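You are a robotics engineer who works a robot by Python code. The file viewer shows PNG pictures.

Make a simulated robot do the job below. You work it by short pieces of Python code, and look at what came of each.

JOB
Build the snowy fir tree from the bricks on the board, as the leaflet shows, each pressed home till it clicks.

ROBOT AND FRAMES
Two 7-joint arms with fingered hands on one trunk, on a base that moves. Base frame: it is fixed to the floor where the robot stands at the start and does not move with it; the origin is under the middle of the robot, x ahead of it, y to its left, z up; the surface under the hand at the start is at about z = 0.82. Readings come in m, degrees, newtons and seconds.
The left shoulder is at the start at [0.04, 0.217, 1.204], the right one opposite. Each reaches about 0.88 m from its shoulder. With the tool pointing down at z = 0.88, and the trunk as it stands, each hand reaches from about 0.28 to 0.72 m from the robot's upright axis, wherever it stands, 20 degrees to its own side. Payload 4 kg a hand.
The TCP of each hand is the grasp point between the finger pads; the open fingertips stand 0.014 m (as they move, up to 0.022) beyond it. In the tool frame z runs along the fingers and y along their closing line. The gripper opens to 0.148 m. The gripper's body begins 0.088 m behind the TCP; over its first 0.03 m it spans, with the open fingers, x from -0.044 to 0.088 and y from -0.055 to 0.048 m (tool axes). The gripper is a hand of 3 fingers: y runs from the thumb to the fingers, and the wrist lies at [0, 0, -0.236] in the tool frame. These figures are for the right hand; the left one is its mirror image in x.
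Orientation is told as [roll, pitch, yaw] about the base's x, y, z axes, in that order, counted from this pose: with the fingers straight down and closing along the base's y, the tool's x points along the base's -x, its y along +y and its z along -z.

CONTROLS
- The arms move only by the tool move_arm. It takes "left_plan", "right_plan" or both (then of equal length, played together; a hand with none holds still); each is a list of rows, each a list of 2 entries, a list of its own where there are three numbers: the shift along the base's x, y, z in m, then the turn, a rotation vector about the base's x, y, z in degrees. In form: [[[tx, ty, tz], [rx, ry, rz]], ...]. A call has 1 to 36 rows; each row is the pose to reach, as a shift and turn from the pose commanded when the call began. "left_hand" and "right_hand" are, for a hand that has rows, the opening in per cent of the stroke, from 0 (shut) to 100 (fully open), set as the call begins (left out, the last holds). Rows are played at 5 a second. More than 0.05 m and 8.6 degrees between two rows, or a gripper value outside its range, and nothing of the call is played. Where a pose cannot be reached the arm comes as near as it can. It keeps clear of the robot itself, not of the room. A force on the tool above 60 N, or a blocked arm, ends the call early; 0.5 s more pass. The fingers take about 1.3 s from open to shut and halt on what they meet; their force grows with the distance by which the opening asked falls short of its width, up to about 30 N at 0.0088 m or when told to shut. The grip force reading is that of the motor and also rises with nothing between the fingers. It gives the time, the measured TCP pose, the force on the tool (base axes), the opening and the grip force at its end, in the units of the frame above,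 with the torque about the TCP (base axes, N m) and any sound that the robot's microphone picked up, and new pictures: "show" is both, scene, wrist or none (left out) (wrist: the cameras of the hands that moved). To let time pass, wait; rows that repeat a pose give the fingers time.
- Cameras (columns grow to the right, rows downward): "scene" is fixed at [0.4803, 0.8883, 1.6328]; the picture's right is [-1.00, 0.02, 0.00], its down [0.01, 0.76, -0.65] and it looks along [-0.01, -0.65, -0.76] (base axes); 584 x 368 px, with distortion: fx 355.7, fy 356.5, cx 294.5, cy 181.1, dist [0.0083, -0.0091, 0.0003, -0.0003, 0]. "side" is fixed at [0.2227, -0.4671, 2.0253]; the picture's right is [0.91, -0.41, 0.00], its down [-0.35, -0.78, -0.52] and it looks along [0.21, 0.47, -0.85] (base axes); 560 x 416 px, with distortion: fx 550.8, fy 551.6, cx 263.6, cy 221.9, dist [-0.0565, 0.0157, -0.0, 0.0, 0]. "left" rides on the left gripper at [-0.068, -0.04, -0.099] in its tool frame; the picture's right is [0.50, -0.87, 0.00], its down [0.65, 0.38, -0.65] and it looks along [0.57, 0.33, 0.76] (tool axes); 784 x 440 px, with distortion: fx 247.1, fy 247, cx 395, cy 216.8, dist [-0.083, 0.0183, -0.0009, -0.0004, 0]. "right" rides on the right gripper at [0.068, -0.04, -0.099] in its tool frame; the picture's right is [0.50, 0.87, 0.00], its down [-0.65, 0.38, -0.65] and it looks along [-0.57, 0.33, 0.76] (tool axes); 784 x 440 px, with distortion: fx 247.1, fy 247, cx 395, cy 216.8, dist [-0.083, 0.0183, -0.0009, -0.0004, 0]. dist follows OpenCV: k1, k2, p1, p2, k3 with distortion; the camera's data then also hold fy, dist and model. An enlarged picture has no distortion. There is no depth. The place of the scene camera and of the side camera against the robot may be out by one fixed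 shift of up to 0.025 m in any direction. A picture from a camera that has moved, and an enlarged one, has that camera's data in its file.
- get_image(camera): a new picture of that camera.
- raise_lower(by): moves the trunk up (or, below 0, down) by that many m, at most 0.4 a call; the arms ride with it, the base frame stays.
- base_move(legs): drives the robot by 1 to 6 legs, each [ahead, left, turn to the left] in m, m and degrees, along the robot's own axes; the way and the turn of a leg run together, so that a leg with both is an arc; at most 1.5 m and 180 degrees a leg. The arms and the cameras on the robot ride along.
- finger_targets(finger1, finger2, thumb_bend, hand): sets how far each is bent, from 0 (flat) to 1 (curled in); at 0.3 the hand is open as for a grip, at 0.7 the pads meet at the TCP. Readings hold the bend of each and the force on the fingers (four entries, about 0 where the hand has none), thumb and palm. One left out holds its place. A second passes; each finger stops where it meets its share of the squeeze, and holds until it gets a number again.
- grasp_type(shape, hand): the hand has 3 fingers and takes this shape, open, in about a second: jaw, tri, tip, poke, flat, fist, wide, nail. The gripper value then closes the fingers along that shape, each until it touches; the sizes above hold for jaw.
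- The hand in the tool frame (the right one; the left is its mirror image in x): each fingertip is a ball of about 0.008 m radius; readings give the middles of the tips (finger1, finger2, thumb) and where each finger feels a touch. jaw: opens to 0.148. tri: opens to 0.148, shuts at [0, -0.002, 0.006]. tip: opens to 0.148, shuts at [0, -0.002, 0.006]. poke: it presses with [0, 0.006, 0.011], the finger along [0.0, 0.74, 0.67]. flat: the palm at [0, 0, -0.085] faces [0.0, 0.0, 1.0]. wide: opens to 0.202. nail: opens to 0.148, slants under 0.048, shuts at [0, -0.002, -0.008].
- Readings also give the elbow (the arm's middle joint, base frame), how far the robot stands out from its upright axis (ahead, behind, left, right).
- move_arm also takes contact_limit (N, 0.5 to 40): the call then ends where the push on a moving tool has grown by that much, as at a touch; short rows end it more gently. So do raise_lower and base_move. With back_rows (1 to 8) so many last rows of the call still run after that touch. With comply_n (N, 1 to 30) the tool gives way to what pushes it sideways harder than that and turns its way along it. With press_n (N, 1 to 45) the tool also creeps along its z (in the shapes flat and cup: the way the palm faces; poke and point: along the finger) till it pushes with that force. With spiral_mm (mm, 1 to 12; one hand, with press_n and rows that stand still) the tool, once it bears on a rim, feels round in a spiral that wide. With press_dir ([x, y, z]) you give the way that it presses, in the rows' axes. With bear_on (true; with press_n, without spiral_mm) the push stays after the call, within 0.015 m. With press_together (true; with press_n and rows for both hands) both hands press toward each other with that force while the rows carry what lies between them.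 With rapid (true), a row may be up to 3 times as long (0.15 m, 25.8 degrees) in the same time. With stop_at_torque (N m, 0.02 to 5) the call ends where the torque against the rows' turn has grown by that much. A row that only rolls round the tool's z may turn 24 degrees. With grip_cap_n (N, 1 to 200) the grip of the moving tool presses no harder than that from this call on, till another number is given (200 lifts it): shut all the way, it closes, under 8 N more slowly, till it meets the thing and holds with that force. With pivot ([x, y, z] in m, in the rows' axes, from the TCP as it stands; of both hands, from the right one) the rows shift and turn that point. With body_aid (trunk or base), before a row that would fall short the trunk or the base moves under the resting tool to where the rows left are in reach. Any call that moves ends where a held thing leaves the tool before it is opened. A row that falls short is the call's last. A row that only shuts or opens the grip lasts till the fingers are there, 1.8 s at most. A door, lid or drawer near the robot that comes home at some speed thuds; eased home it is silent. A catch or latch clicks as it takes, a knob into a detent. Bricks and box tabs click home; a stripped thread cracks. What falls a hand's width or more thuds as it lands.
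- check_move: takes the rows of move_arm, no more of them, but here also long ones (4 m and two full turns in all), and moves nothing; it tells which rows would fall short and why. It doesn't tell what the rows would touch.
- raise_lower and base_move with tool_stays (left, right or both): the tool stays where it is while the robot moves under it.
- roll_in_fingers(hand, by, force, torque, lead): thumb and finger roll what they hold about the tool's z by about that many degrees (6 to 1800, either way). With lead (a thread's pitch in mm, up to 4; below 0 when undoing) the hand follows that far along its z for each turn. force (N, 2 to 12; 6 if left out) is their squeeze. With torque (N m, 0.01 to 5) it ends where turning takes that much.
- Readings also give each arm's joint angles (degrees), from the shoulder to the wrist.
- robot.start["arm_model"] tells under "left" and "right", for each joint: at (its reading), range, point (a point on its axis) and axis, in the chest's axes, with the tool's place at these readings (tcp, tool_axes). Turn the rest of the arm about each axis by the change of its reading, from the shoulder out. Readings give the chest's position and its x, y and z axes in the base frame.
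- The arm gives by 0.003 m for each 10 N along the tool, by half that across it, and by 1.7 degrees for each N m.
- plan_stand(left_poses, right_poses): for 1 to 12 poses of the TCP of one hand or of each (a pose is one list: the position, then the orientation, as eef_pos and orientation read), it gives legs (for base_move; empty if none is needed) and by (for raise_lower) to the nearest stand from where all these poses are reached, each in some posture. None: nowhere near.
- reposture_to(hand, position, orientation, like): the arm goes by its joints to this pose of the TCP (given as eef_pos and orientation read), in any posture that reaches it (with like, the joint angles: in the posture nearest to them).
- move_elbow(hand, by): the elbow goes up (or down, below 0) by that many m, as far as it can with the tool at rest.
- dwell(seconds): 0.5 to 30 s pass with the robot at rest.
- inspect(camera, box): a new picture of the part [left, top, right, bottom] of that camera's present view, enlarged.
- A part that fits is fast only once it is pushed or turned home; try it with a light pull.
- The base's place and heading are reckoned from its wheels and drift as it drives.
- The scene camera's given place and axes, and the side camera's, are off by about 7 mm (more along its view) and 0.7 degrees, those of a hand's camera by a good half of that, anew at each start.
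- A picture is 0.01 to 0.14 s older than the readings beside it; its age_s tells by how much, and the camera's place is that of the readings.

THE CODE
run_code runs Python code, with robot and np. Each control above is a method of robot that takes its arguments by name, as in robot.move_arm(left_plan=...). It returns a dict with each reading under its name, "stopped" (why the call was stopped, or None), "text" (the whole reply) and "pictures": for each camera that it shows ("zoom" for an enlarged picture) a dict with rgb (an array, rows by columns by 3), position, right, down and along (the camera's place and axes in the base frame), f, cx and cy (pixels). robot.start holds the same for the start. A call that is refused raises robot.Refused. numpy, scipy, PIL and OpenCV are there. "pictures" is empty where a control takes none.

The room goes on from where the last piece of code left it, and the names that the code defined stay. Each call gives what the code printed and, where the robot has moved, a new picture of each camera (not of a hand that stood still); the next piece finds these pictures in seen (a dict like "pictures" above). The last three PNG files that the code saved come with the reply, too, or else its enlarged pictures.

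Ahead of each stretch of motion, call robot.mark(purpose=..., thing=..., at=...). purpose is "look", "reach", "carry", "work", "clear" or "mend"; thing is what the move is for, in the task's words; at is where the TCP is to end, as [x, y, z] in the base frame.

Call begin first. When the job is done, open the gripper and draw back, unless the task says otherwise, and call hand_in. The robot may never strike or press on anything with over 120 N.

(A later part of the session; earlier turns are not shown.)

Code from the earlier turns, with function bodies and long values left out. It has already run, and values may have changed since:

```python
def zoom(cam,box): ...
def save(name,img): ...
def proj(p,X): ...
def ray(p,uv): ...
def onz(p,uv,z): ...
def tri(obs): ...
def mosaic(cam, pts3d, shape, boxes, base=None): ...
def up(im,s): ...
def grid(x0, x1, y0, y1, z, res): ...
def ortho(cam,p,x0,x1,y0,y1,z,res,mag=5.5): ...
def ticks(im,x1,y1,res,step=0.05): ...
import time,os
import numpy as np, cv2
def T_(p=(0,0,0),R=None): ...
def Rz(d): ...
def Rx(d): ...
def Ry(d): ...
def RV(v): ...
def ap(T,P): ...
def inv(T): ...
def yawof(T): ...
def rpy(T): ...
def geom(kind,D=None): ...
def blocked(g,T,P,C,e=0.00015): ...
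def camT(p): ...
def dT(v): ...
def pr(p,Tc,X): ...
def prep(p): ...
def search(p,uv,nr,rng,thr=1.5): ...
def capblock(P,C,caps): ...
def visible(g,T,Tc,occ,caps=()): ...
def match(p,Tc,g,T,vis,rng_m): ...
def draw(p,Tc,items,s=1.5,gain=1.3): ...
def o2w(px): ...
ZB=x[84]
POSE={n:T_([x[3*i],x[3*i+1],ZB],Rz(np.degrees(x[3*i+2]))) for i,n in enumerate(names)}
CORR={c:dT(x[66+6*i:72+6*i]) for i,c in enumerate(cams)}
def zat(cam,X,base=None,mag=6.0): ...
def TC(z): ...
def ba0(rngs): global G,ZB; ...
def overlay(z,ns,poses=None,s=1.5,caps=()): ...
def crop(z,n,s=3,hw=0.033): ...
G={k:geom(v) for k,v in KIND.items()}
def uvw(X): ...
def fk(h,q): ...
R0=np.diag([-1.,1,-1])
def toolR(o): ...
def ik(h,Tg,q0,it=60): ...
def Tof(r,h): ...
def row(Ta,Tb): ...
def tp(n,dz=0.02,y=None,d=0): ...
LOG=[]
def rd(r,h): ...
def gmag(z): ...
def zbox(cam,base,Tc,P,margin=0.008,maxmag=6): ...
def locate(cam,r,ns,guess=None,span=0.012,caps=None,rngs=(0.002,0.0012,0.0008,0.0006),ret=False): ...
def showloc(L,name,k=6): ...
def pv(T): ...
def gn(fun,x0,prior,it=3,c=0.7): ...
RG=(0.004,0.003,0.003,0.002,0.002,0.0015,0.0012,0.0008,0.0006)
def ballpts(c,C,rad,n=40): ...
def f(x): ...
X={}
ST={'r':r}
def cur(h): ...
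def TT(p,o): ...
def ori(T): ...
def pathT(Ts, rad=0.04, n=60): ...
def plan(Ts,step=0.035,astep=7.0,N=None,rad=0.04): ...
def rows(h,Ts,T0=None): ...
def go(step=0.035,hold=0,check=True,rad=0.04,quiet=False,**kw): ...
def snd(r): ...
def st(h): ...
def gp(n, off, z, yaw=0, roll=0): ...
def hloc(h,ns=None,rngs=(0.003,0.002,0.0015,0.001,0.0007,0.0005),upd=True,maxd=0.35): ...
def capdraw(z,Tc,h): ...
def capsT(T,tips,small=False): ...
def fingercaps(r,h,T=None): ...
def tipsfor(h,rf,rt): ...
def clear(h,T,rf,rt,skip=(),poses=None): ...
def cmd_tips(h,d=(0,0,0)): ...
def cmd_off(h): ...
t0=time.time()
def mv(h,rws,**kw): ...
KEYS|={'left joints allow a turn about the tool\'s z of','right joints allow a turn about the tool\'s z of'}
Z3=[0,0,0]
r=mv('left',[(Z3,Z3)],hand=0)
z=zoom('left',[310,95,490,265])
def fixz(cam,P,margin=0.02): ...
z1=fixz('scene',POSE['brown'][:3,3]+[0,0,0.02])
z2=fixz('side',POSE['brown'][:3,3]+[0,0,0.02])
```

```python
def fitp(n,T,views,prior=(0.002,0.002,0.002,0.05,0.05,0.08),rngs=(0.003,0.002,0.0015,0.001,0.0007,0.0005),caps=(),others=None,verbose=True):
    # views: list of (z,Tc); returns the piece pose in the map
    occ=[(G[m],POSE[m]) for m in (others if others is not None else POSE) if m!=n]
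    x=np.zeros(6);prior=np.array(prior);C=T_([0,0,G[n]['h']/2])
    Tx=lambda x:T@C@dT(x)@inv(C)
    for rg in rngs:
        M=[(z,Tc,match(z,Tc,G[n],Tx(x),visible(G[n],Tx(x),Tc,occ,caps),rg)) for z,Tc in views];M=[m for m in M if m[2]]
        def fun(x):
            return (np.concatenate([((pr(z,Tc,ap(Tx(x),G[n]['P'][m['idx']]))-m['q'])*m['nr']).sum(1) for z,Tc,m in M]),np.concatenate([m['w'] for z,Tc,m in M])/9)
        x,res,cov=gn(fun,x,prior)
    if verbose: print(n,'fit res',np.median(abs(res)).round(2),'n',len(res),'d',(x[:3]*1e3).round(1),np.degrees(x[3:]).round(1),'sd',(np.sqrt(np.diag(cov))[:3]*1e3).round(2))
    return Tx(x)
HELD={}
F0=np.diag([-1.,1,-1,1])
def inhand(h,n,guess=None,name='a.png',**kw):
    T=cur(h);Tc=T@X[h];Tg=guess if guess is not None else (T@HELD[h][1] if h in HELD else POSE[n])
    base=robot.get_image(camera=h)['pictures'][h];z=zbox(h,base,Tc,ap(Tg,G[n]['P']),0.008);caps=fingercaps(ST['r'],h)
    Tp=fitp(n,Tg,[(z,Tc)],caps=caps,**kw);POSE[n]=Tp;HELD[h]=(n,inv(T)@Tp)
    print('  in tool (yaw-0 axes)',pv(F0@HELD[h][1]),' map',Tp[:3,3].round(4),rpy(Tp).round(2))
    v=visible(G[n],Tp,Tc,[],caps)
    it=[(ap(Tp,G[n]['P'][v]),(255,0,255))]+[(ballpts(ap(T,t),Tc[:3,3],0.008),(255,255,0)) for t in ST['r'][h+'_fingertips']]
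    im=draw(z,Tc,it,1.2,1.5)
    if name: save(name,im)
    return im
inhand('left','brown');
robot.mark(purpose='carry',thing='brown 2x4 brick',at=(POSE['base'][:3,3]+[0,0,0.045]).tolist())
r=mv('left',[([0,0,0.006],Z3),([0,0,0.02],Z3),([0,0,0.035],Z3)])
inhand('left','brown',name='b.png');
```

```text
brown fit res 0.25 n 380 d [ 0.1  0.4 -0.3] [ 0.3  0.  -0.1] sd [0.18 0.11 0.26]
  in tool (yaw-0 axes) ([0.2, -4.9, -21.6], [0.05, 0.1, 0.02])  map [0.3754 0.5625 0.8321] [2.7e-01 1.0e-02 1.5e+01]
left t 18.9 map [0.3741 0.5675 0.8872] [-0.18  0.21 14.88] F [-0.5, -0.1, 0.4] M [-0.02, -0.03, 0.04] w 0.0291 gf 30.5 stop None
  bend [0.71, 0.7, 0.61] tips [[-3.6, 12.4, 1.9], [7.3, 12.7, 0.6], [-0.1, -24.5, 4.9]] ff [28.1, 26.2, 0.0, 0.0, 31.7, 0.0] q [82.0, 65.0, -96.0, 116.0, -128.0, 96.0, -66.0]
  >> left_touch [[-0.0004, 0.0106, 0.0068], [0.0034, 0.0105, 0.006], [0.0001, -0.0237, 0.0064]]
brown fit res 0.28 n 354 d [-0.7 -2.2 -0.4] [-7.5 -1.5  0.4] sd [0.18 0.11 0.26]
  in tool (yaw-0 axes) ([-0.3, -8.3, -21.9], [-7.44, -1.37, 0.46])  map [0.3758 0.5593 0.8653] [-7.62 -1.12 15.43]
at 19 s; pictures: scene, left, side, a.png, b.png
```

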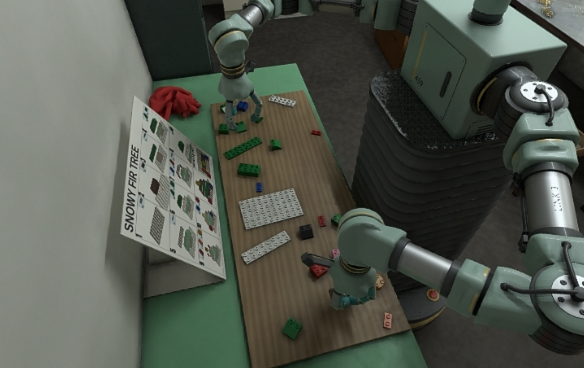

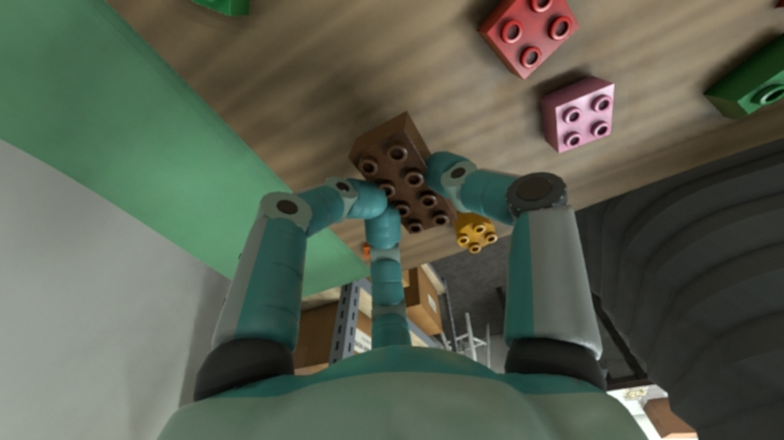

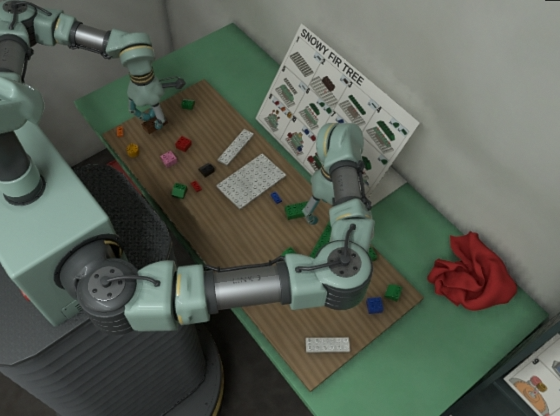

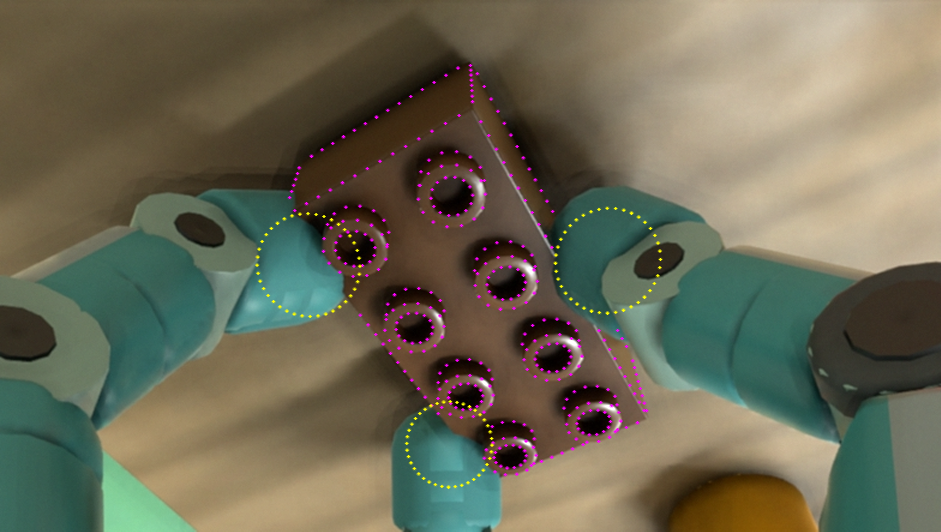

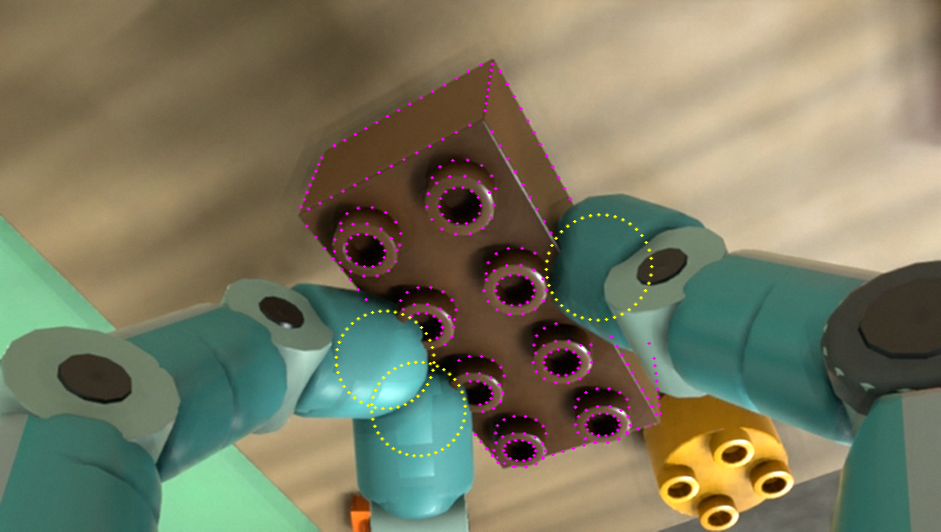

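```python
HB,HP=0.0192,0.0064
def slot(col,z,yaw=0,row=2.5): return POSE['base']@T_([(col-4.5)*0.016,(row-2.5)*0.016,z],Rz(yaw))
def up_(T,dz): return T_([0,0,dz])@T
def tool_for(h,Tp): return Tp@inv(HELD[h][1])
TGT=slot(4.5,HP)
Th=tool_for('left',up_(TGT,0.014)); print(ori(Th),clear('left',tool_for('left',TGT),0.012,0.025,skip=['brown']))
w1=up_(cur('left'),0.03); w2=up_(Th,0.065)
r=go(left=[w1,w2,Th],rad=0.05)
def look(h,ns=None,name='a.png'):
    n=HELD[h][0];POSE[n]=cur(h)@HELD[h][1]
    L=hloc(h,ns=ns or [m for m in POSE if m!=n]);im=inhand(h,n,name=name)
    e=inv(TGT)@POSE[n];print('  vs target',pv(e));return L,e
L,e=look('left'); showloc(L,'b.png',3)
```

```text
[ 7.43  1.4  16.65] [('base', 2.9, 6)]
left t 22.8 map [0.5479 0.3058 0.8739] [ 7.62  1.21 16.68] F [0.5, 0.8, 0.0] M [-0.01, 0.0, 0.0] w 0.0288 gf 29.9 stop None
  bend [0.71, 0.7, 0.61] tips [[-3.6, 12.4, 1.9], [7.3, 12.7, 0.6], [-0.1, -24.5, 4.9]] ff [30.0, 28.0, 0.0, 0.1, 31.2, 0.0] q [84.0, 12.0, -98.0, 83.0, -130.0, 106.0, -50.0]
  err ([0.2, -0.8, -1.7], [0.23, -0.12, 0.03])
  >> left_touch [[-0.0006, 0.0113, 0.0079], [0.004, 0.0116, 0.006], [-0.0003, -0.0223, 0.0058]]
left loc ['base', 'w28', 'sE', 'rL', 'b12', 'pink'] res 0.34 n 1647 corr ([-1.6, 0.8, -0.1], [-0.09, -0.07, -0.01]) -> [0.5463 0.3066 0.8738] [ 7.51  1.17 16.67]
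brown fit res 0.33 n 345 d [ 0.2 -0.2 -0. ] [-0.4 -0.2 -0.1] sd [0.19 0.15 0.25]
  in tool (yaw-0 axes) ([-0.0, -8.6, -21.9], [-7.81, -1.61, 0.41])  map [0.5474 0.301  0.8509] [-0.3  -0.46 16.98]
  vs target ([-0.9, 0.1, 12.2], [-0.3, -0.46, -0.04])
at 23 s; pictures: scene, left, side, a.png, b.png
```

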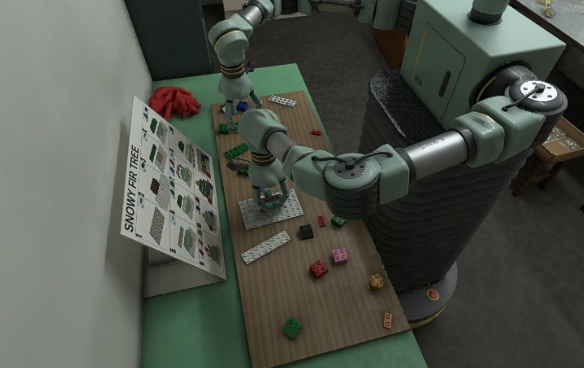

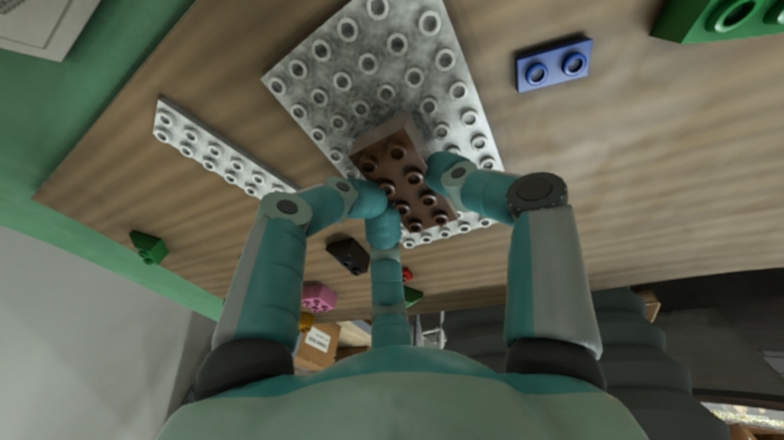

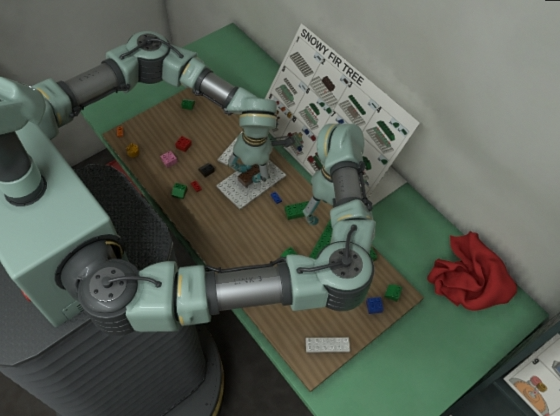

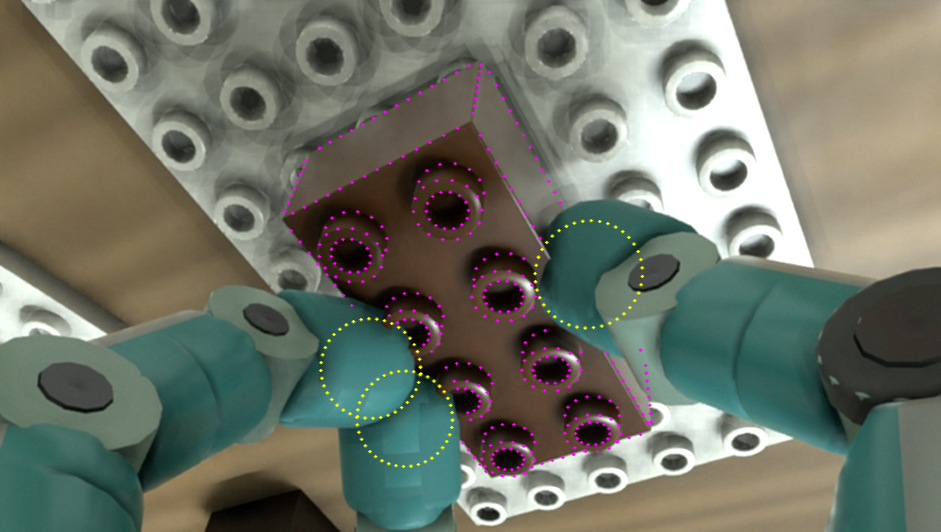

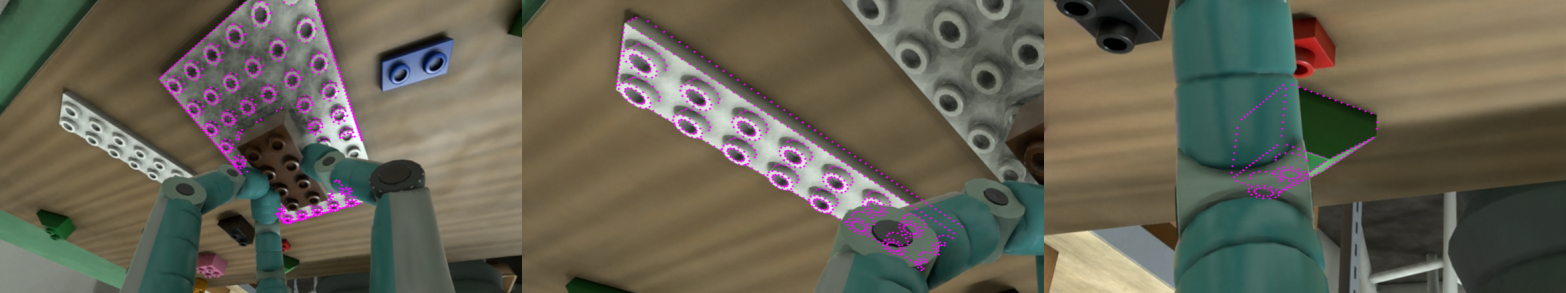

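```python
def capsT(T,tips,small=False):
    caps=[];sx=np.sign(tips[0][0]-tips[1][0])
    for t,d in zip(tips,([sx*0.866,0.5,0],[-sx*0.866,0.5,0],[0,-1,0])):
        t=np.array(t,float);d=np.array(d);rad=t@d;lat=t-d*rad;lat[2]=0
        k1=t+[0,0,np.interp(rad,[0.008,0.04,0.082],[-0.011,-0.016,-0.023])]+d*np.interp(rad,[0.008,0.04,0.082],[0.021,0.016,-0.003])-0.15*lat
        k2=d*np.interp(rad,[0.008,0.04,0.082],[0.052,0.062,0.068])+[0,0,-0.035]+0.55*lat;b=d*0.036+[0,0,-0.09]
        caps+=[(ap(T,t),ap(T,k1),0.008 if small else 0.0105),(ap(T,k1),ap(T,k2),0.011 if small else 0.012),(ap(T,k2),ap(T,b),0.012 if small else 0.013)]
    caps.append((ap(T,[0,0,-0.135]),ap(T,[0,0,-0.26]),0.05))
    return caps
robot.mark(purpose='work',thing='brown 2x4 brick',at=tool_for('left',TGT)[:3,3].tolist())
r=go(left=[tool_for('left',up_(TGT,0.0052))],step=0.004)
L,e=look('left',['base','w28','b12'])
```

```text
left t 24.2 map [0.5465 0.3089 0.8685] [ 7.71  1.77 16.77] F [0.7, -0.2, 0.1] M [0.0, 0.02, -0.02] w 0.0288 gf 30.1 stop None
  bend [0.71, 0.7, 0.61] tips [[-3.6, 12.4, 1.9], [7.3, 12.7, 0.6], [-0.1, -24.5, 4.9]] ff [30.1, 27.9, 0.0, 0.0, 31.3, 0.0] q [83.0, 11.0, -98.0, 81.0, -129.0, 106.0, -50.0]
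  err ([-0.9, 2.2, 1.6], [-0.13, 0.11, 0.06])
  >> left_touch [[-0.0003, 0.0119, 0.0064], [0.0045, 0.0109, 0.0064], [-0.0001, -0.0227, 0.0058]]
left loc ['base', 'w28', 'b12'] res 0.36 n 1236 corr ([1.0, -1.0, 0.1], [0.02, 0.02, -0.06]) -> [0.5475 0.3079 0.8685] [ 7.74  1.78 16.72]
brown fit res 0.29 n 345 d [ 0.1 -0.   0.1] [ 0.  -0.1 -0. ] sd [0.18 0.13 0.24]
  in tool (yaw-0 axes) ([0.0, -8.6, -21.8], [-7.78, -1.67, 0.4])  map [0.5484 0.3023 0.8457] [-0.03  0.09 17.  ]
  vs target ([0.4, 1.1, 7.0], [-0.03, 0.09, -0.01])
at 24 s; pictures: scene, left, side, a.png
```

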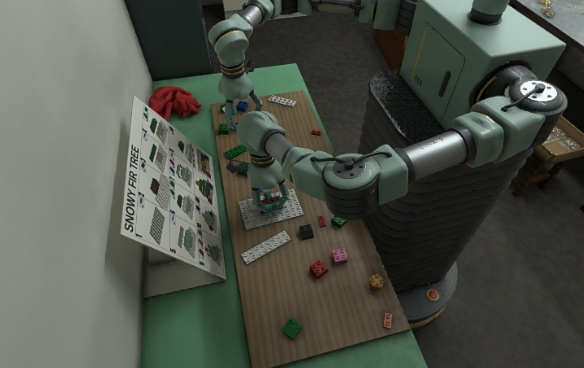

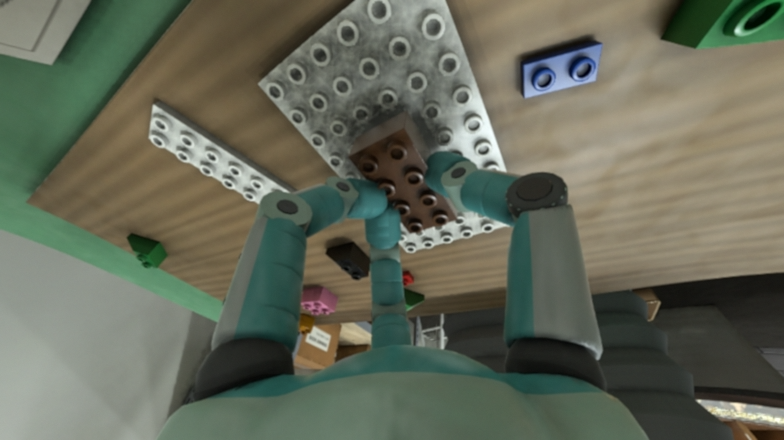

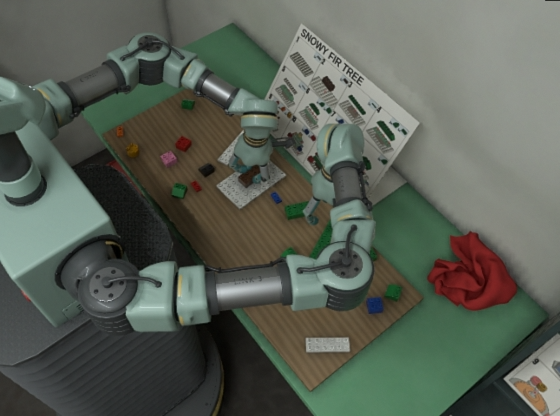

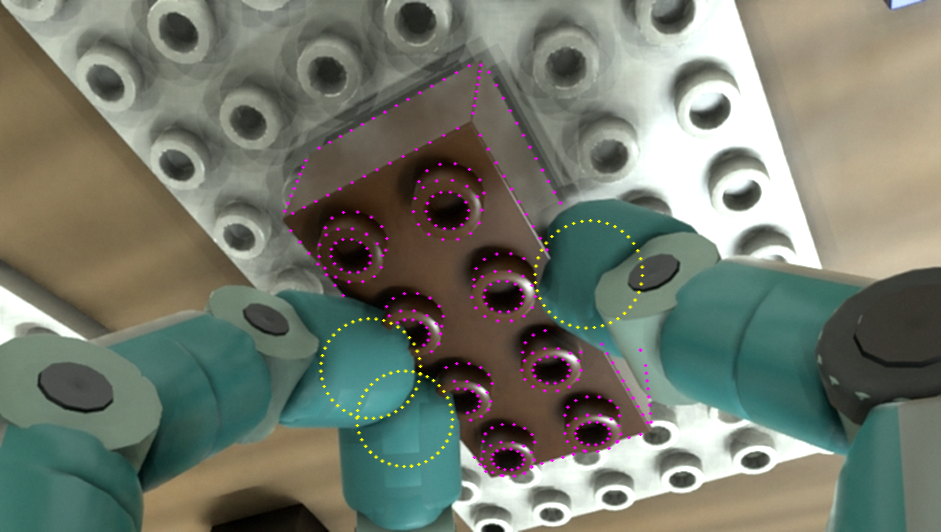

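```python
r=go(left=[tool_for('left',up_(TGT,0.0052))],step=0.004)
L,e=look('left',['base','w28','b12'],name=None)
if np.hypot(e[0,3],e[1,3])<0.0009:
    r=mv('left',[(Z3,Z3)]*8,press_n=20,press_dir=[0,0,-1])
    L,e=look('left',['base','w28','b12'])
```

```text
left t 24.8 map [0.5473 0.3072 0.8666] [ 7.74  1.78 16.72] F [0.1, 0.0, 0.4] M [-0.01, 0.0, -0.02] w 0.0288 gf 29.6 stop None
  bend [0.71, 0.7, 0.61] tips [[-3.6, 12.4, 1.9], [7.3, 12.7, 0.6], [-0.1, -24.5, 4.9]] ff [30.1, 27.9, 0.0, 0.0, 31.3, 0.0] q [83.0, 11.0, -98.0, 81.0, -130.0, 106.0, -50.0]
  err ([-0.1, 0.5, -0.1], [-0.06, 0.08, -0.01])
  >> left_touch [[-0.0004, 0.0119, 0.0078], [0.0038, 0.0109, 0.0055], [0.0001, -0.0234, 0.0064]]
left loc ['base', 'w28', 'b12'] res 0.35 n 1272 corr ([0.1, -0.1, 0.5], [-0.01, 0.02, 0.03]) -> [0.5474 0.307  0.8671] [ 7.74  1.81 16.74]
brown fit res 0.29 n 344 d [ 0. -0.  0.] [0. 0. 0.] sd [0.17 0.13 0.24]
  in tool (yaw-0 axes) ([0.0, -8.6, -21.8], [-7.76, -1.66, 0.41])  map [0.5484 0.3015 0.8444] [-0.02  0.12 17.04]
  vs target ([0.1, 0.3, 5.6], [-0.02, 0.12, 0.02])
left t 26.1 map [0.5475 0.3063 0.8584] [ 7.74  1.81 16.74] F [1.0, -1.9, 2.2] M [0.0, -0.08, 0.02] w 0.0 gf 19.9 stop stopped in row 4 (left hand): the held thing left the tool; the commanded pose is now the measured one
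  bend [0.74, 0.7, 0.67] tips [[-0.8, -1.4, 2.2], [4.0, 7.0, 7.7], [0.1, -14.2, 5.2]] ff [0.0, 0.0, 0.1, 0.0, 0.0, 0.0] q [82.0, 11.0, -99.0, 80.0, -130.0, 105.0, -50.0]
  >> left_mean force [0.49, -0.28, 5.18]
  >> right_mean force [0.27, -0.05, 0.29]
  >> stopped in row 4 (left hand) the held thing left the tool; the commanded pose is now the measured one
left loc ['base', 'w28', 'b12'] res 0.98 n 749 corr ([0.6, 0.2, -0.7], [-0.23, 0.09, 0.19]) -> [0.5481 0.3065 0.8577] [ 7.54  1.97 16.93]
brown fit res 1.06 n 115 d [-0.9  0.8  0.7] [-0.5  2.1 -0.1] sd [0.46 0.42 0.58]
  in tool (yaw-0 axes) ([-1.3, -7.9, -21.3], [-8.29, 0.38, 0.15])  map [0.5476 0.3012 0.8356] [-0.74  2.34 17.1 ]
  vs target ([-0.7, 0.2, -3.1], [-0.74, 2.34, 0.11])
at 26 s; pictures: scene, left, side, a.png
```

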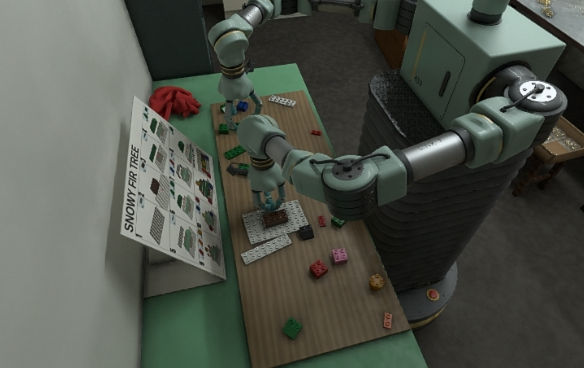

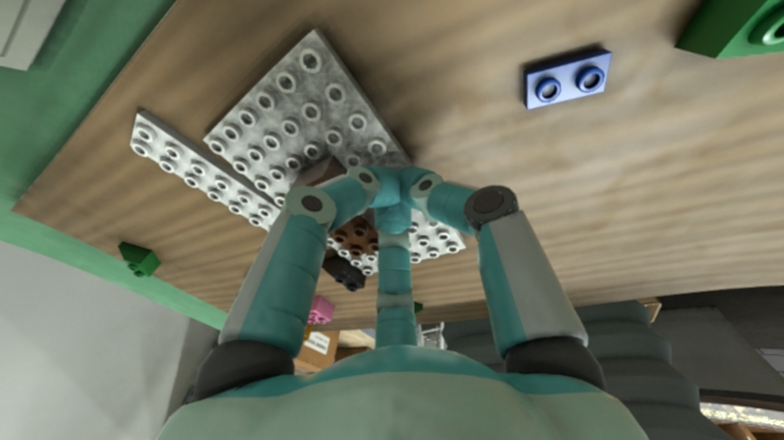

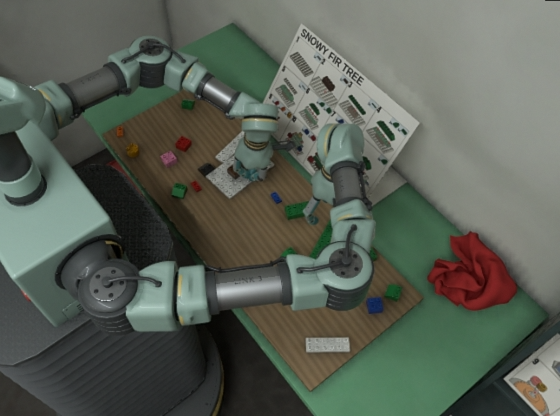

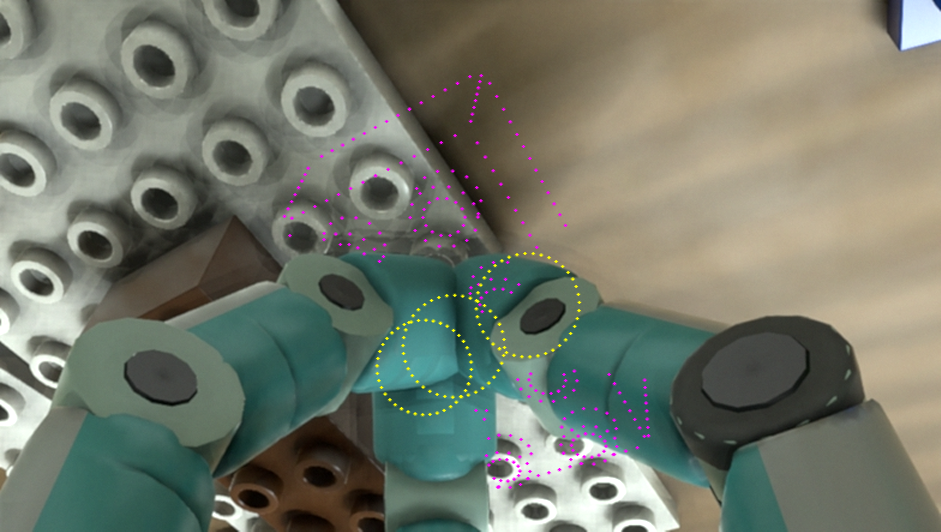

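```python
print(r['text'][:900])
z1=fixz('scene',[[0.62,0.30,0.84],[0.43,0.46,0.84]],0.01);z2=fixz('side',[[0.62,0.30,0.84],[0.43,0.44,0.84]],0.01)
save('a.png',up(z1['rgb']*1.3,2.2));save('b.png',up(z2['rgb']*1.3,2.2))
```

```text
time: 26.1
left_eef_pos: [0.5459, 0.3067, 0.8585]
left_orientation: [7.8, 1.8, 16.5]
left_force: [1.0, -1.9, 2.2]
left_mean force: [0.49, -0.28, 5.18]
left_ft_torque: [0.0, -0.08, 0.02]
left_width: 0.0
left_grip_force: 19.9
left_shape: jaw
left_bend: [0.74, 0.7, 0.67]
left_finger forces: [0.0, 0.0, 0.1, 0.0, 0.0, 0.0]
left_fingertips: [[-0.0008, -0.0014, 0.0022], [0.004, 0.007, 0.0077], [0.0001, -0.0142, 0.0052]]
left_joint angles: [82.4, 10.9, -98.8, 80.3, -129.7, 104.6, -50.4]
left_elbow: [0.3803, 0.487, 1.1532]
right_eef_pos: [0.6354, 0.0666, 0.9629]
right_orientation: [-0.1, 0.1, 36.6]
right_force: [-0.8, -0.1, 0.2]
right_mean force: [0.27, -0.05, 0.29]
right_ft_torque: [-0.02, -0.02, 0.0]
right_width: 0.0555
right_grip_force: 0.1
right_shape: jaw
right_bend: [0.55, 0.55, 0.55]
right_finger forces: [0.0, 0.0, 0.1, 0.0, 0.0, 0.1]
right_fingertips: [[0.0318, 0.018, 0.0055], [-0.0307, 0
at 26 s; pictures: a.png, b.png
```

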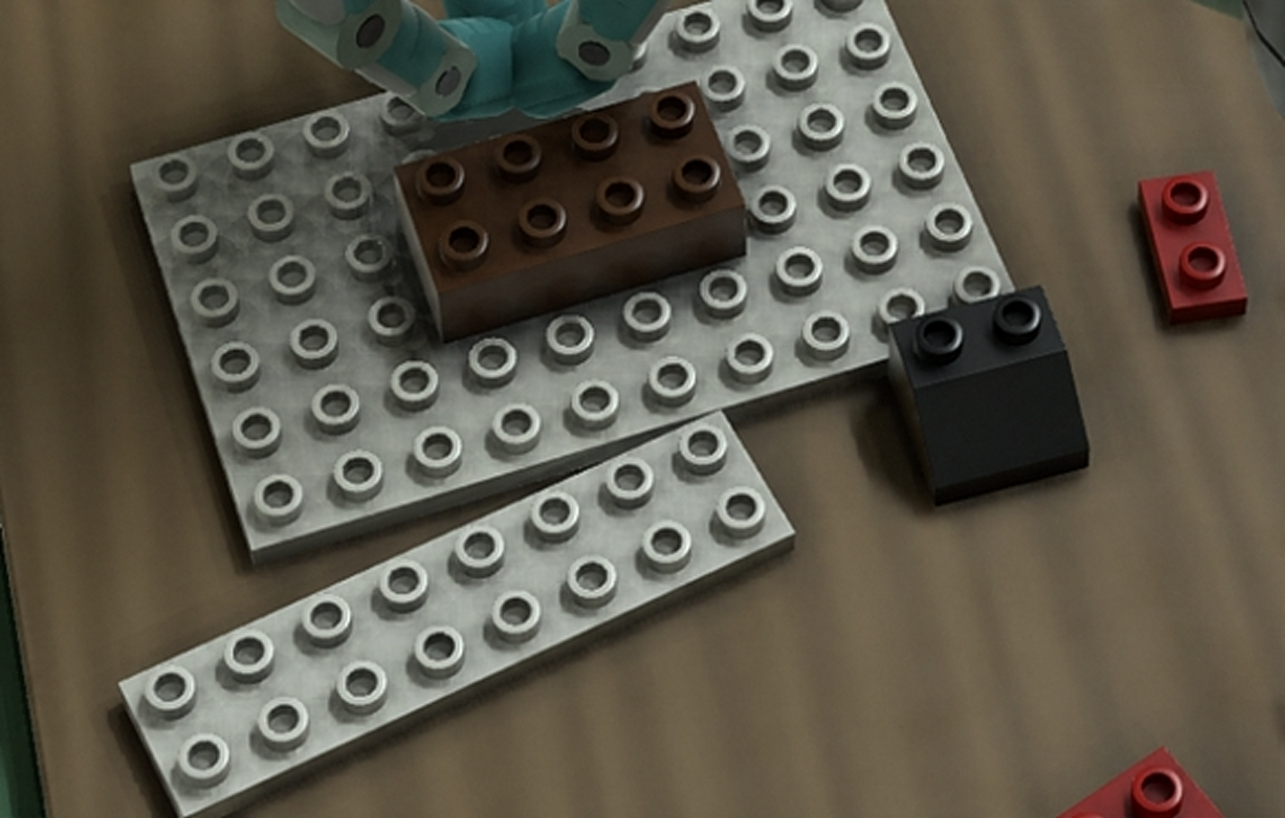

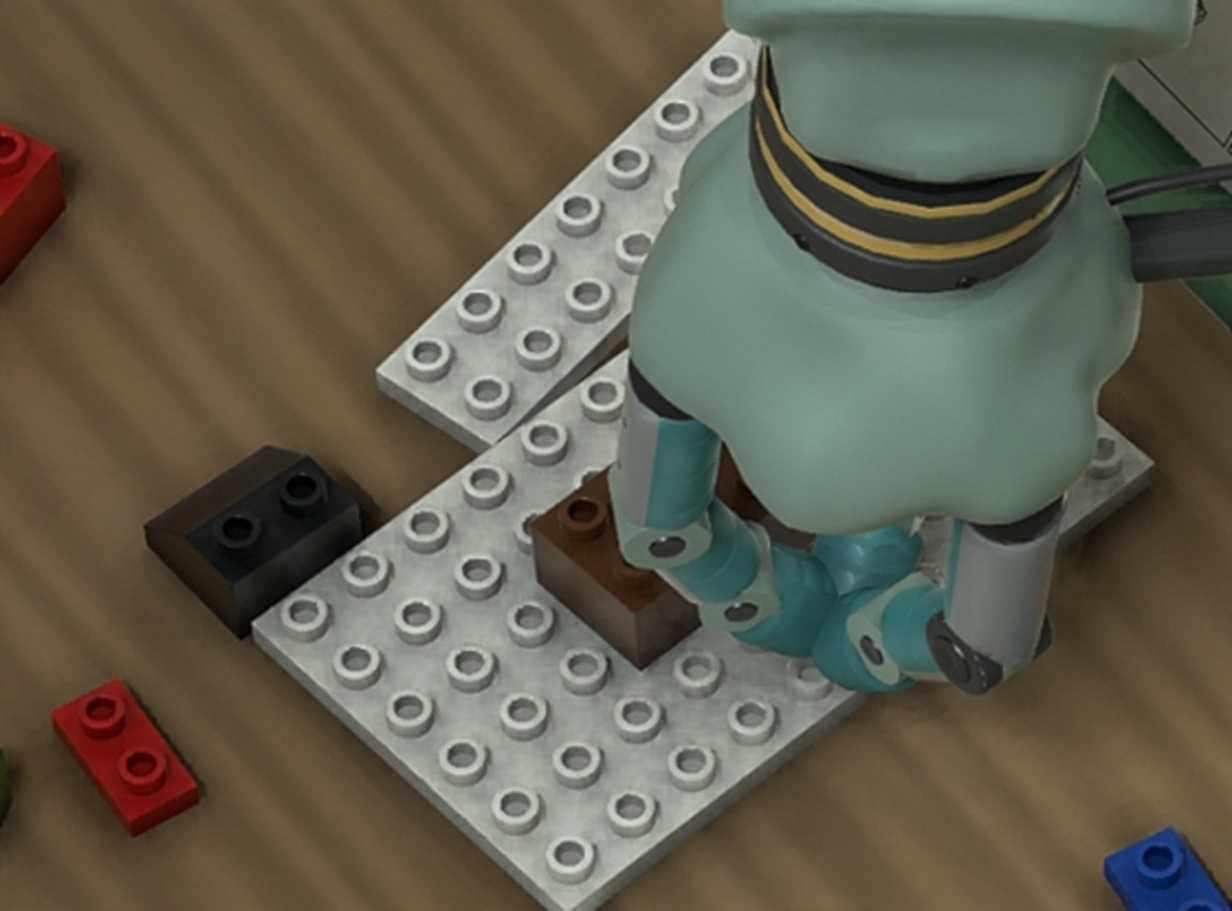

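```python
POSE0={'black':T_([0.4529,0.3819,ZB],Rz(-76.8))}
def allcaps(): return fingercaps(ST['r'],'left')+fingercaps(ST['r'],'right')
def views(P,cams_=('scene','side'),margin=0.01):
    out=[]
    for c in cams_:
        b=robot.get_image(camera=c)['pictures'][c];Tc=camT(b)@CORR[c] if c in('scene','side') else cur(c)@X[c]
        z=zbox(c,b,Tc,P,margin)
        if z: out.append((z,Tc))
    return out
def coarse(n,T,Vw,span=0.006,st_=0.001,yaws=(-6,-3,0,3,6),caps=()):
    best=(-1,None);vs=[visible(G[n],T,Tc,[(G[m],POSE[m]) for m in POSE if m!=n],caps) for z,Tc in Vw]
    for a in yaws:
        P0=ap(T@T_(R=Rz(a)),G[n]['P'])
        for dx in np.arange(-span,span+1e-9,st_):
            for dy in np.arange(-span,span+1e-9,st_):
                s=0
                for (z,Tc),v in zip(Vw,vs):
                    if v.sum()==0: continue
                    u=pr(z,Tc,P0[v]+[dx,dy,0]).astype(np.float32);s+=cv2.remap(gmag(z),u[:,:1],u[:,1:],cv2.INTER_LINEAR).sum()
                if s>best[0]: best=(s,T_([dx,dy,0])@T@T_(R=Rz(a)))
    return best[1]
FLAT=(0.003,0.003,1e-6,1e-6,1e-6,0.08)
def refit(n,guess=None,cams_=('scene','side'),span=0.0,prior=FLAT,yaws=(-6,-3,0,3,6),rngs=(0.002,0.0015,0.001,0.0007,0.0006),upd=True):
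    T=POSE[n] if guess is None else guess;caps=allcaps()
    Vw=views(ap(T,G[n]['P']),cams_,0.006+span)
    if span>0: T=coarse(n,T,Vw,span,yaws=yaws,caps=caps)
    T=fitp(n,T,Vw,prior=prior,caps=caps,rngs=rngs)
    if upd: POSE[n]=T
    print('   ',T[:3,3].round(4),rpy(T).round(2));return Vw,T
def showv(Vw,ns,name,s=1.3):
    ims=[]
    for z,Tc in Vw:
        it=[(ap(POSE[n],G[n]['P'][visible(G[n],POSE[n],Tc,[(G[m],POSE[m]) for m in POSE if m!=n],allcaps())]),(255,0,255)) for n in ns]
        ims.append(draw(z,Tc,it,s))
    H=max(i.shape[0] for i in ims);save(name,np.hstack([np.pad(i,((0,H-i.shape[0]),(0,0),(0,0))) for i in ims]))
def zon(z,px,zz):
    Tc=TC(z);d=Tc[:3,:3]@np.array([(px[0]-z['cx'])/z['f'],(px[1]-z['cy'])/z['f'],1]);return Tc[:3,3]+d*(zz-Tc[2,3])/d[2]
A=zon(z1,np.array([277,497])/2.2,ZB+0.0101);B=zon(z1,np.array([975,284])/2.2,ZB+0.0101);yw=np.degrees(np.arctan2(*(A-B)[[1,0]]))
Tg=T_(np.r_[((A+B)/2)[:2],ZB],Rz(yw))@T_([0,-0.04,0]);print(Tg[:3,3],yw)
del HELD['left'];POSE['base']=Tg;POSE['brown']=slot(4.5,HP+0.002)
Vw,_=refit('base',span=0.002,yaws=(0,));POSE['brown']=slot(4.5,HP+0.002)
refit('brown',prior=(0.001,0.001,0.003,0.1,0.1,0.03));print(pv(inv(slot(4.5,HP))@POSE['brown']))
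refit('w28',span=0.008,yaws=(-9,-6,-3,0,3));refit('black',span=0.005)
showv(Vw,['base','brown','w28','black'],'a.png',1.5)
```

```text
[0.53499245 0.34391632 0.83235617] 19.24578386573199
base fit res 0.16 n 1725 d [-0.4 -0.3 -0. ] [-0.  -0.  -0.3] sd [0.05 0.06 0.  ]
    [0.5347 0.3435 0.8324] [-0. -0. 19.]
brown fit res 0.14 n 476 d [ 0.   0.3 -1.2] [-1.8 -0.1  0. ] sd [0.14 0.25 0.32]
    [0.5348 0.3435 0.8395] [-1.76 -0.1  19.  ]
([0.0, -0.0, 0.8], [-1.76, -0.1, 0.0])
w28 fit res 0.12 n 1106 d [-0.7 -0.7 -0. ] [-0.  -0.  -1.9] sd [0.07 0.06 0.  ]
    [0.554  0.4272 0.8324] [-0.   -0.   27.58]
black fit res 0.23 n 360 d [-0.2  0.2 -0. ] [-0.  -0.  -0.1] sd [0.12 0.13 0.  ]
    [0.4521 0.3832 0.8324] [ -0.    -0.   -73.98]
at 26 s; pictures: a.png
```

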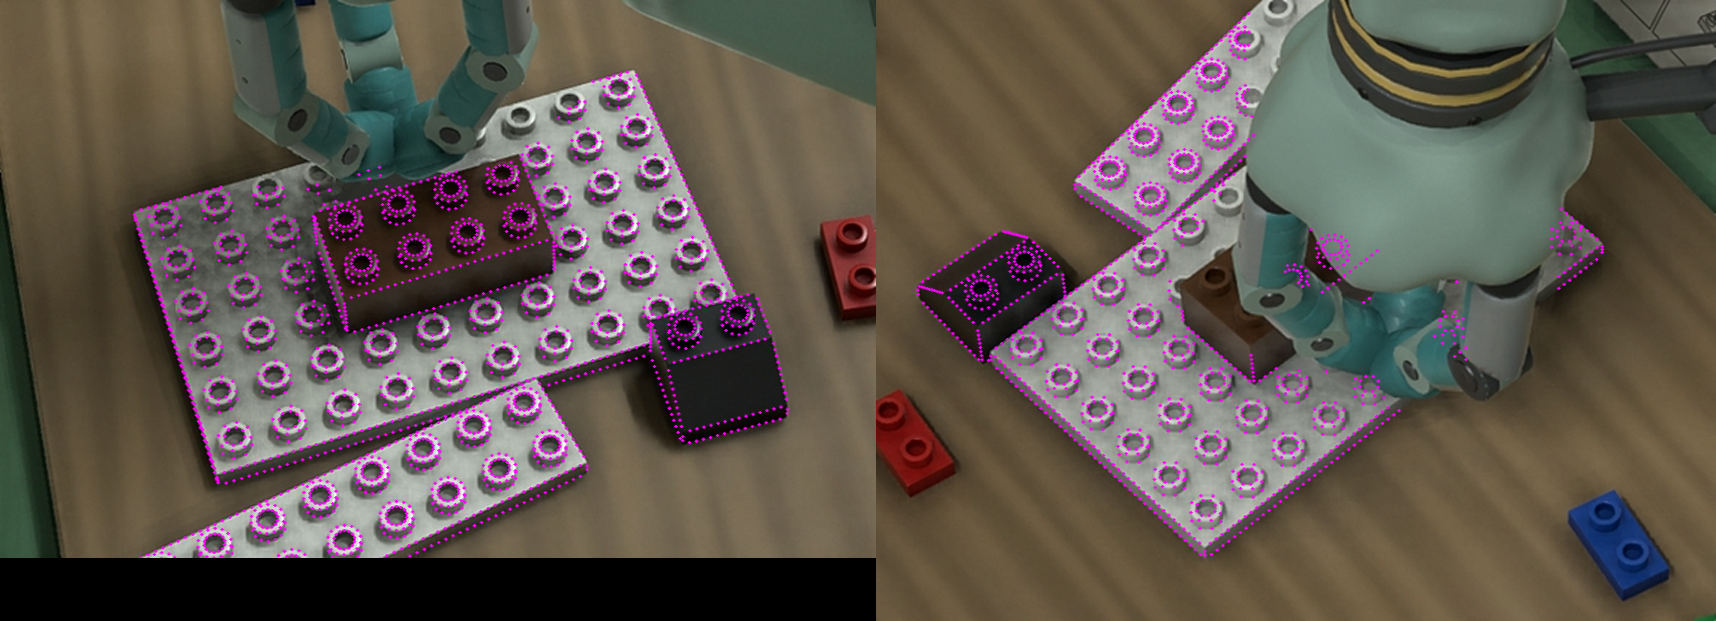

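```python
hloc('left',['base','w28','b12'],rngs=RG)
TIP=0.0145; HS=0.0043
Tp=slot(4.5,HP+HB+HS+TIP-0.0005)@T_([0,0.002,0],R0)
robot.mark(purpose='mend',thing='brown 2x4 brick',at=Tp[:3,3].tolist())
w1=up_(cur('left'),0.032)
r=go(left=[w1,up_(Tp,0.014),up_(Tp,0.003)],left_hand=2,rad=0.012,step=0.02)
L=hloc('left',['base','w28','b12','brown']); print(pv(inv(Tp)@cur('left')))
```

```text
left loc ['base', 'w28', 'b12'] res 0.4 n 1231 corr ([0.1, -0.0, 0.0], [0.08, -0.1, -0.17]) -> [0.5482 0.3065 0.8577] [ 7.59  1.85 16.76]
left t 28.0 map [0.5345 0.3452 0.8784] [-0.41 -0.44 19.07] F [1.0, -0.4, -0.4] M [0.0, 0.01, 0.01] w 0.002 gf 0.0 stop None
  bend [0.69, 0.7, 0.69] tips [[-8.1, 3.5, 7.0], [8.1, 4.6, 6.0], [-0.2, -10.1, 5.8]] ff [0.0, 0.0, 0.0, 0.0, 0.1, 0.0] q [82.0, 23.0, -94.0, 93.0, -129.0, 100.0, -46.0]
  err ([0.4, -0.1, -0.9], [-0.24, -0.55, 0.07])
left loc ['base', 'w28', 'b12', 'brown'] res 0.31 n 1413 corr ([-0.3, -0.1, 1.5], [0.02, 0.07, -0.04]) -> [0.5342 0.3452 0.8798] [-0.36 -0.38 19.03]
([-0.0, -0.2, -3.6], [0.36, -0.38, -0.03])
at 28 s; pictures: scene, left, side, 410_zoom.png, 411_zoom.png, 412_zoom.png
```

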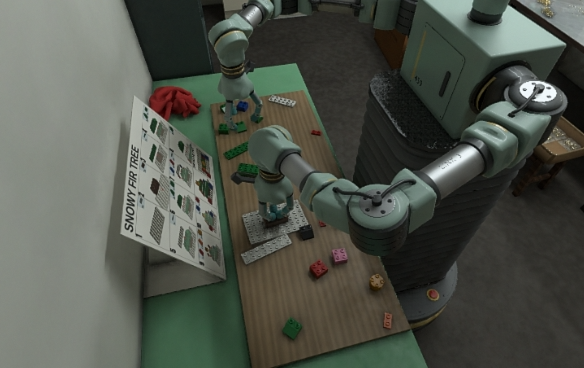

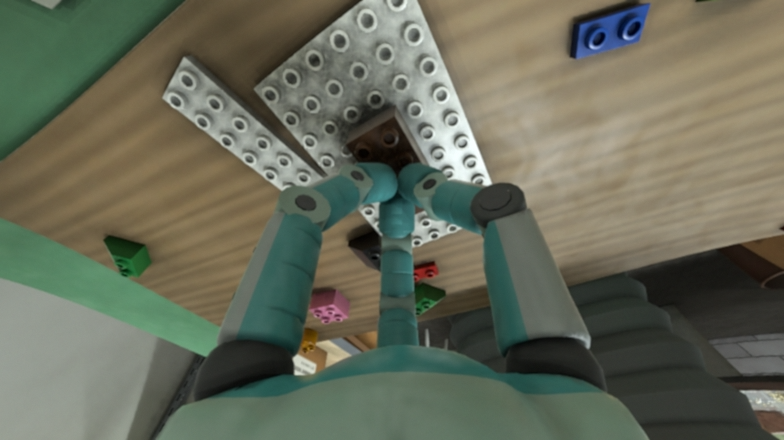

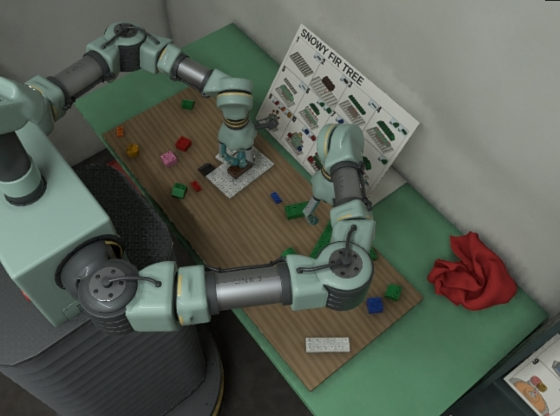

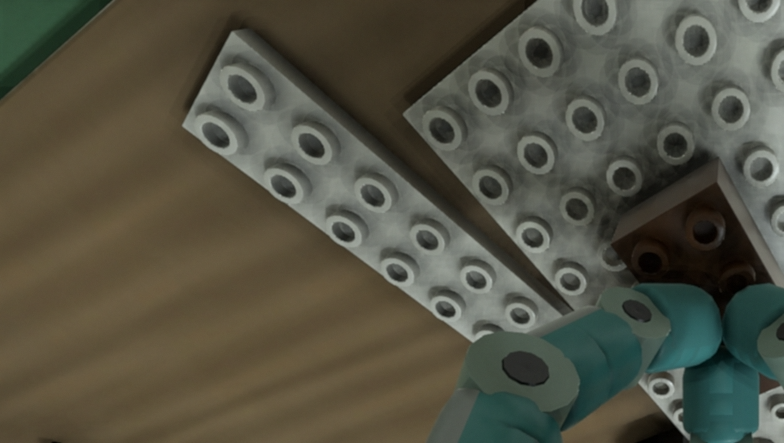

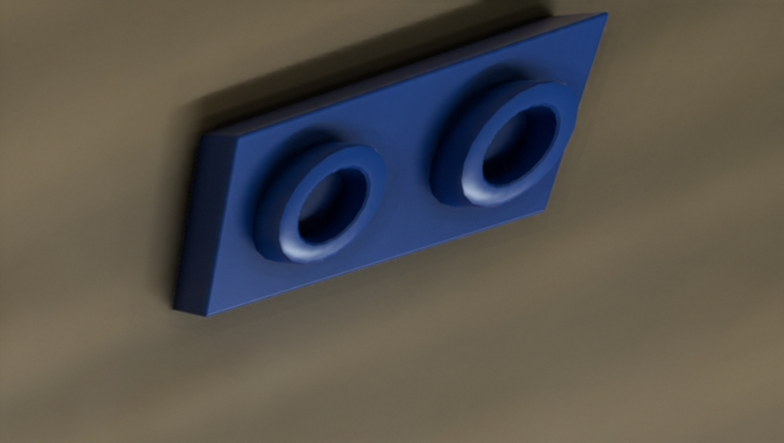

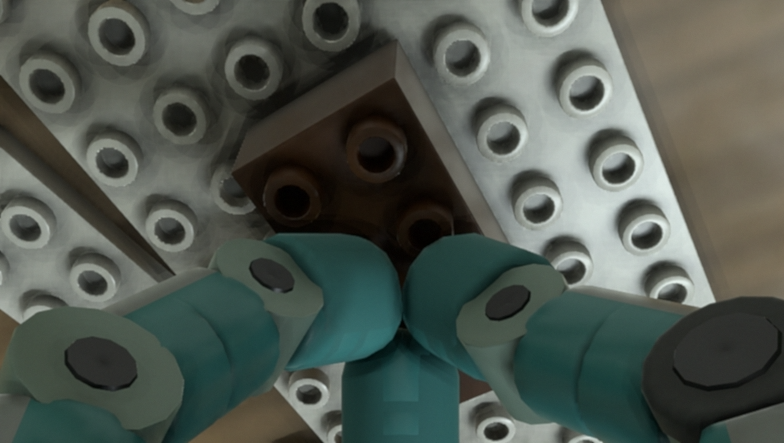

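```python
def nopic(): save('n.png',np.zeros((8,8,3)))
KEYS|={'left_mean force','right_mean force'}
robot.mark(purpose='work',thing='brown 2x4 brick',at=Tp[:3,3].tolist())
r=mv('left',[([0,0,-d],Z3) for d in (0.002,0.004,0.0055,0.007,0.008)])
if 'click' not in r['text']:
    r=mv('left',[([0,0,-d],Z3) for d in (0.0015,0.003)])
print('click' in r['text']); nopic()
```

```text
left t 29.3 map [0.5345 0.3458 0.8762] [-0.46 -0.48 18.83] F [-1.1, 1.1, 14.6] M [-0.01, -0.13, -0.04] w 0.0029 gf 0.0 stop None
  bend [0.69, 0.7, 0.69] tips [[-7.3, 4.7, 6.2], [8.3, 5.0, 6.5], [-0.2, -10.1, 5.8]] ff [0.0, 0.0, 0.0, 0.1, 0.0, 0.1] q [82.0, 23.0, -94.0, 92.0, -129.0, 99.0, -46.0]
left t 30.1 map [0.5334 0.346  0.8761] [-0.36 -0.48 18.83] F [-2.3, 1.2, 18.9] M [0.08, 0.07, 0.0] w 0.0034 gf 0.0 stop None
  bend [0.69, 0.69, 0.69] tips [[-7.3, 4.7, 6.2], [8.3, 5.0, 6.5], [0.5, -11.7, 7.5]] ff [0.0, 0.0, 0.1, 0.1, 0.1, 0.0] q [82.0, 23.0, -94.0, 92.0, -129.0, 99.0, -46.0]
False
at 30 s; pictures: scene, left, side, n.png
```

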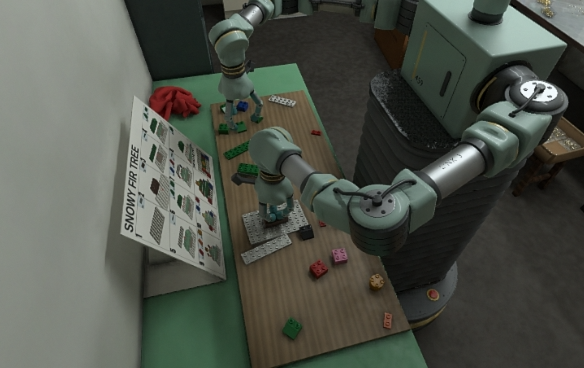

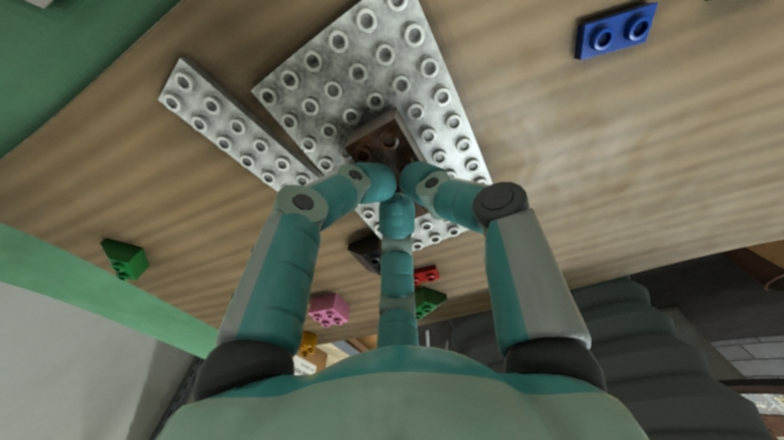

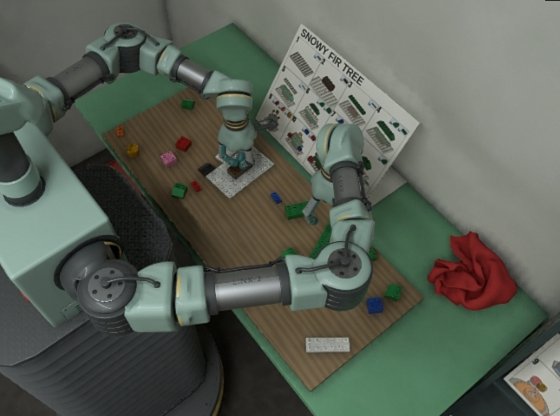

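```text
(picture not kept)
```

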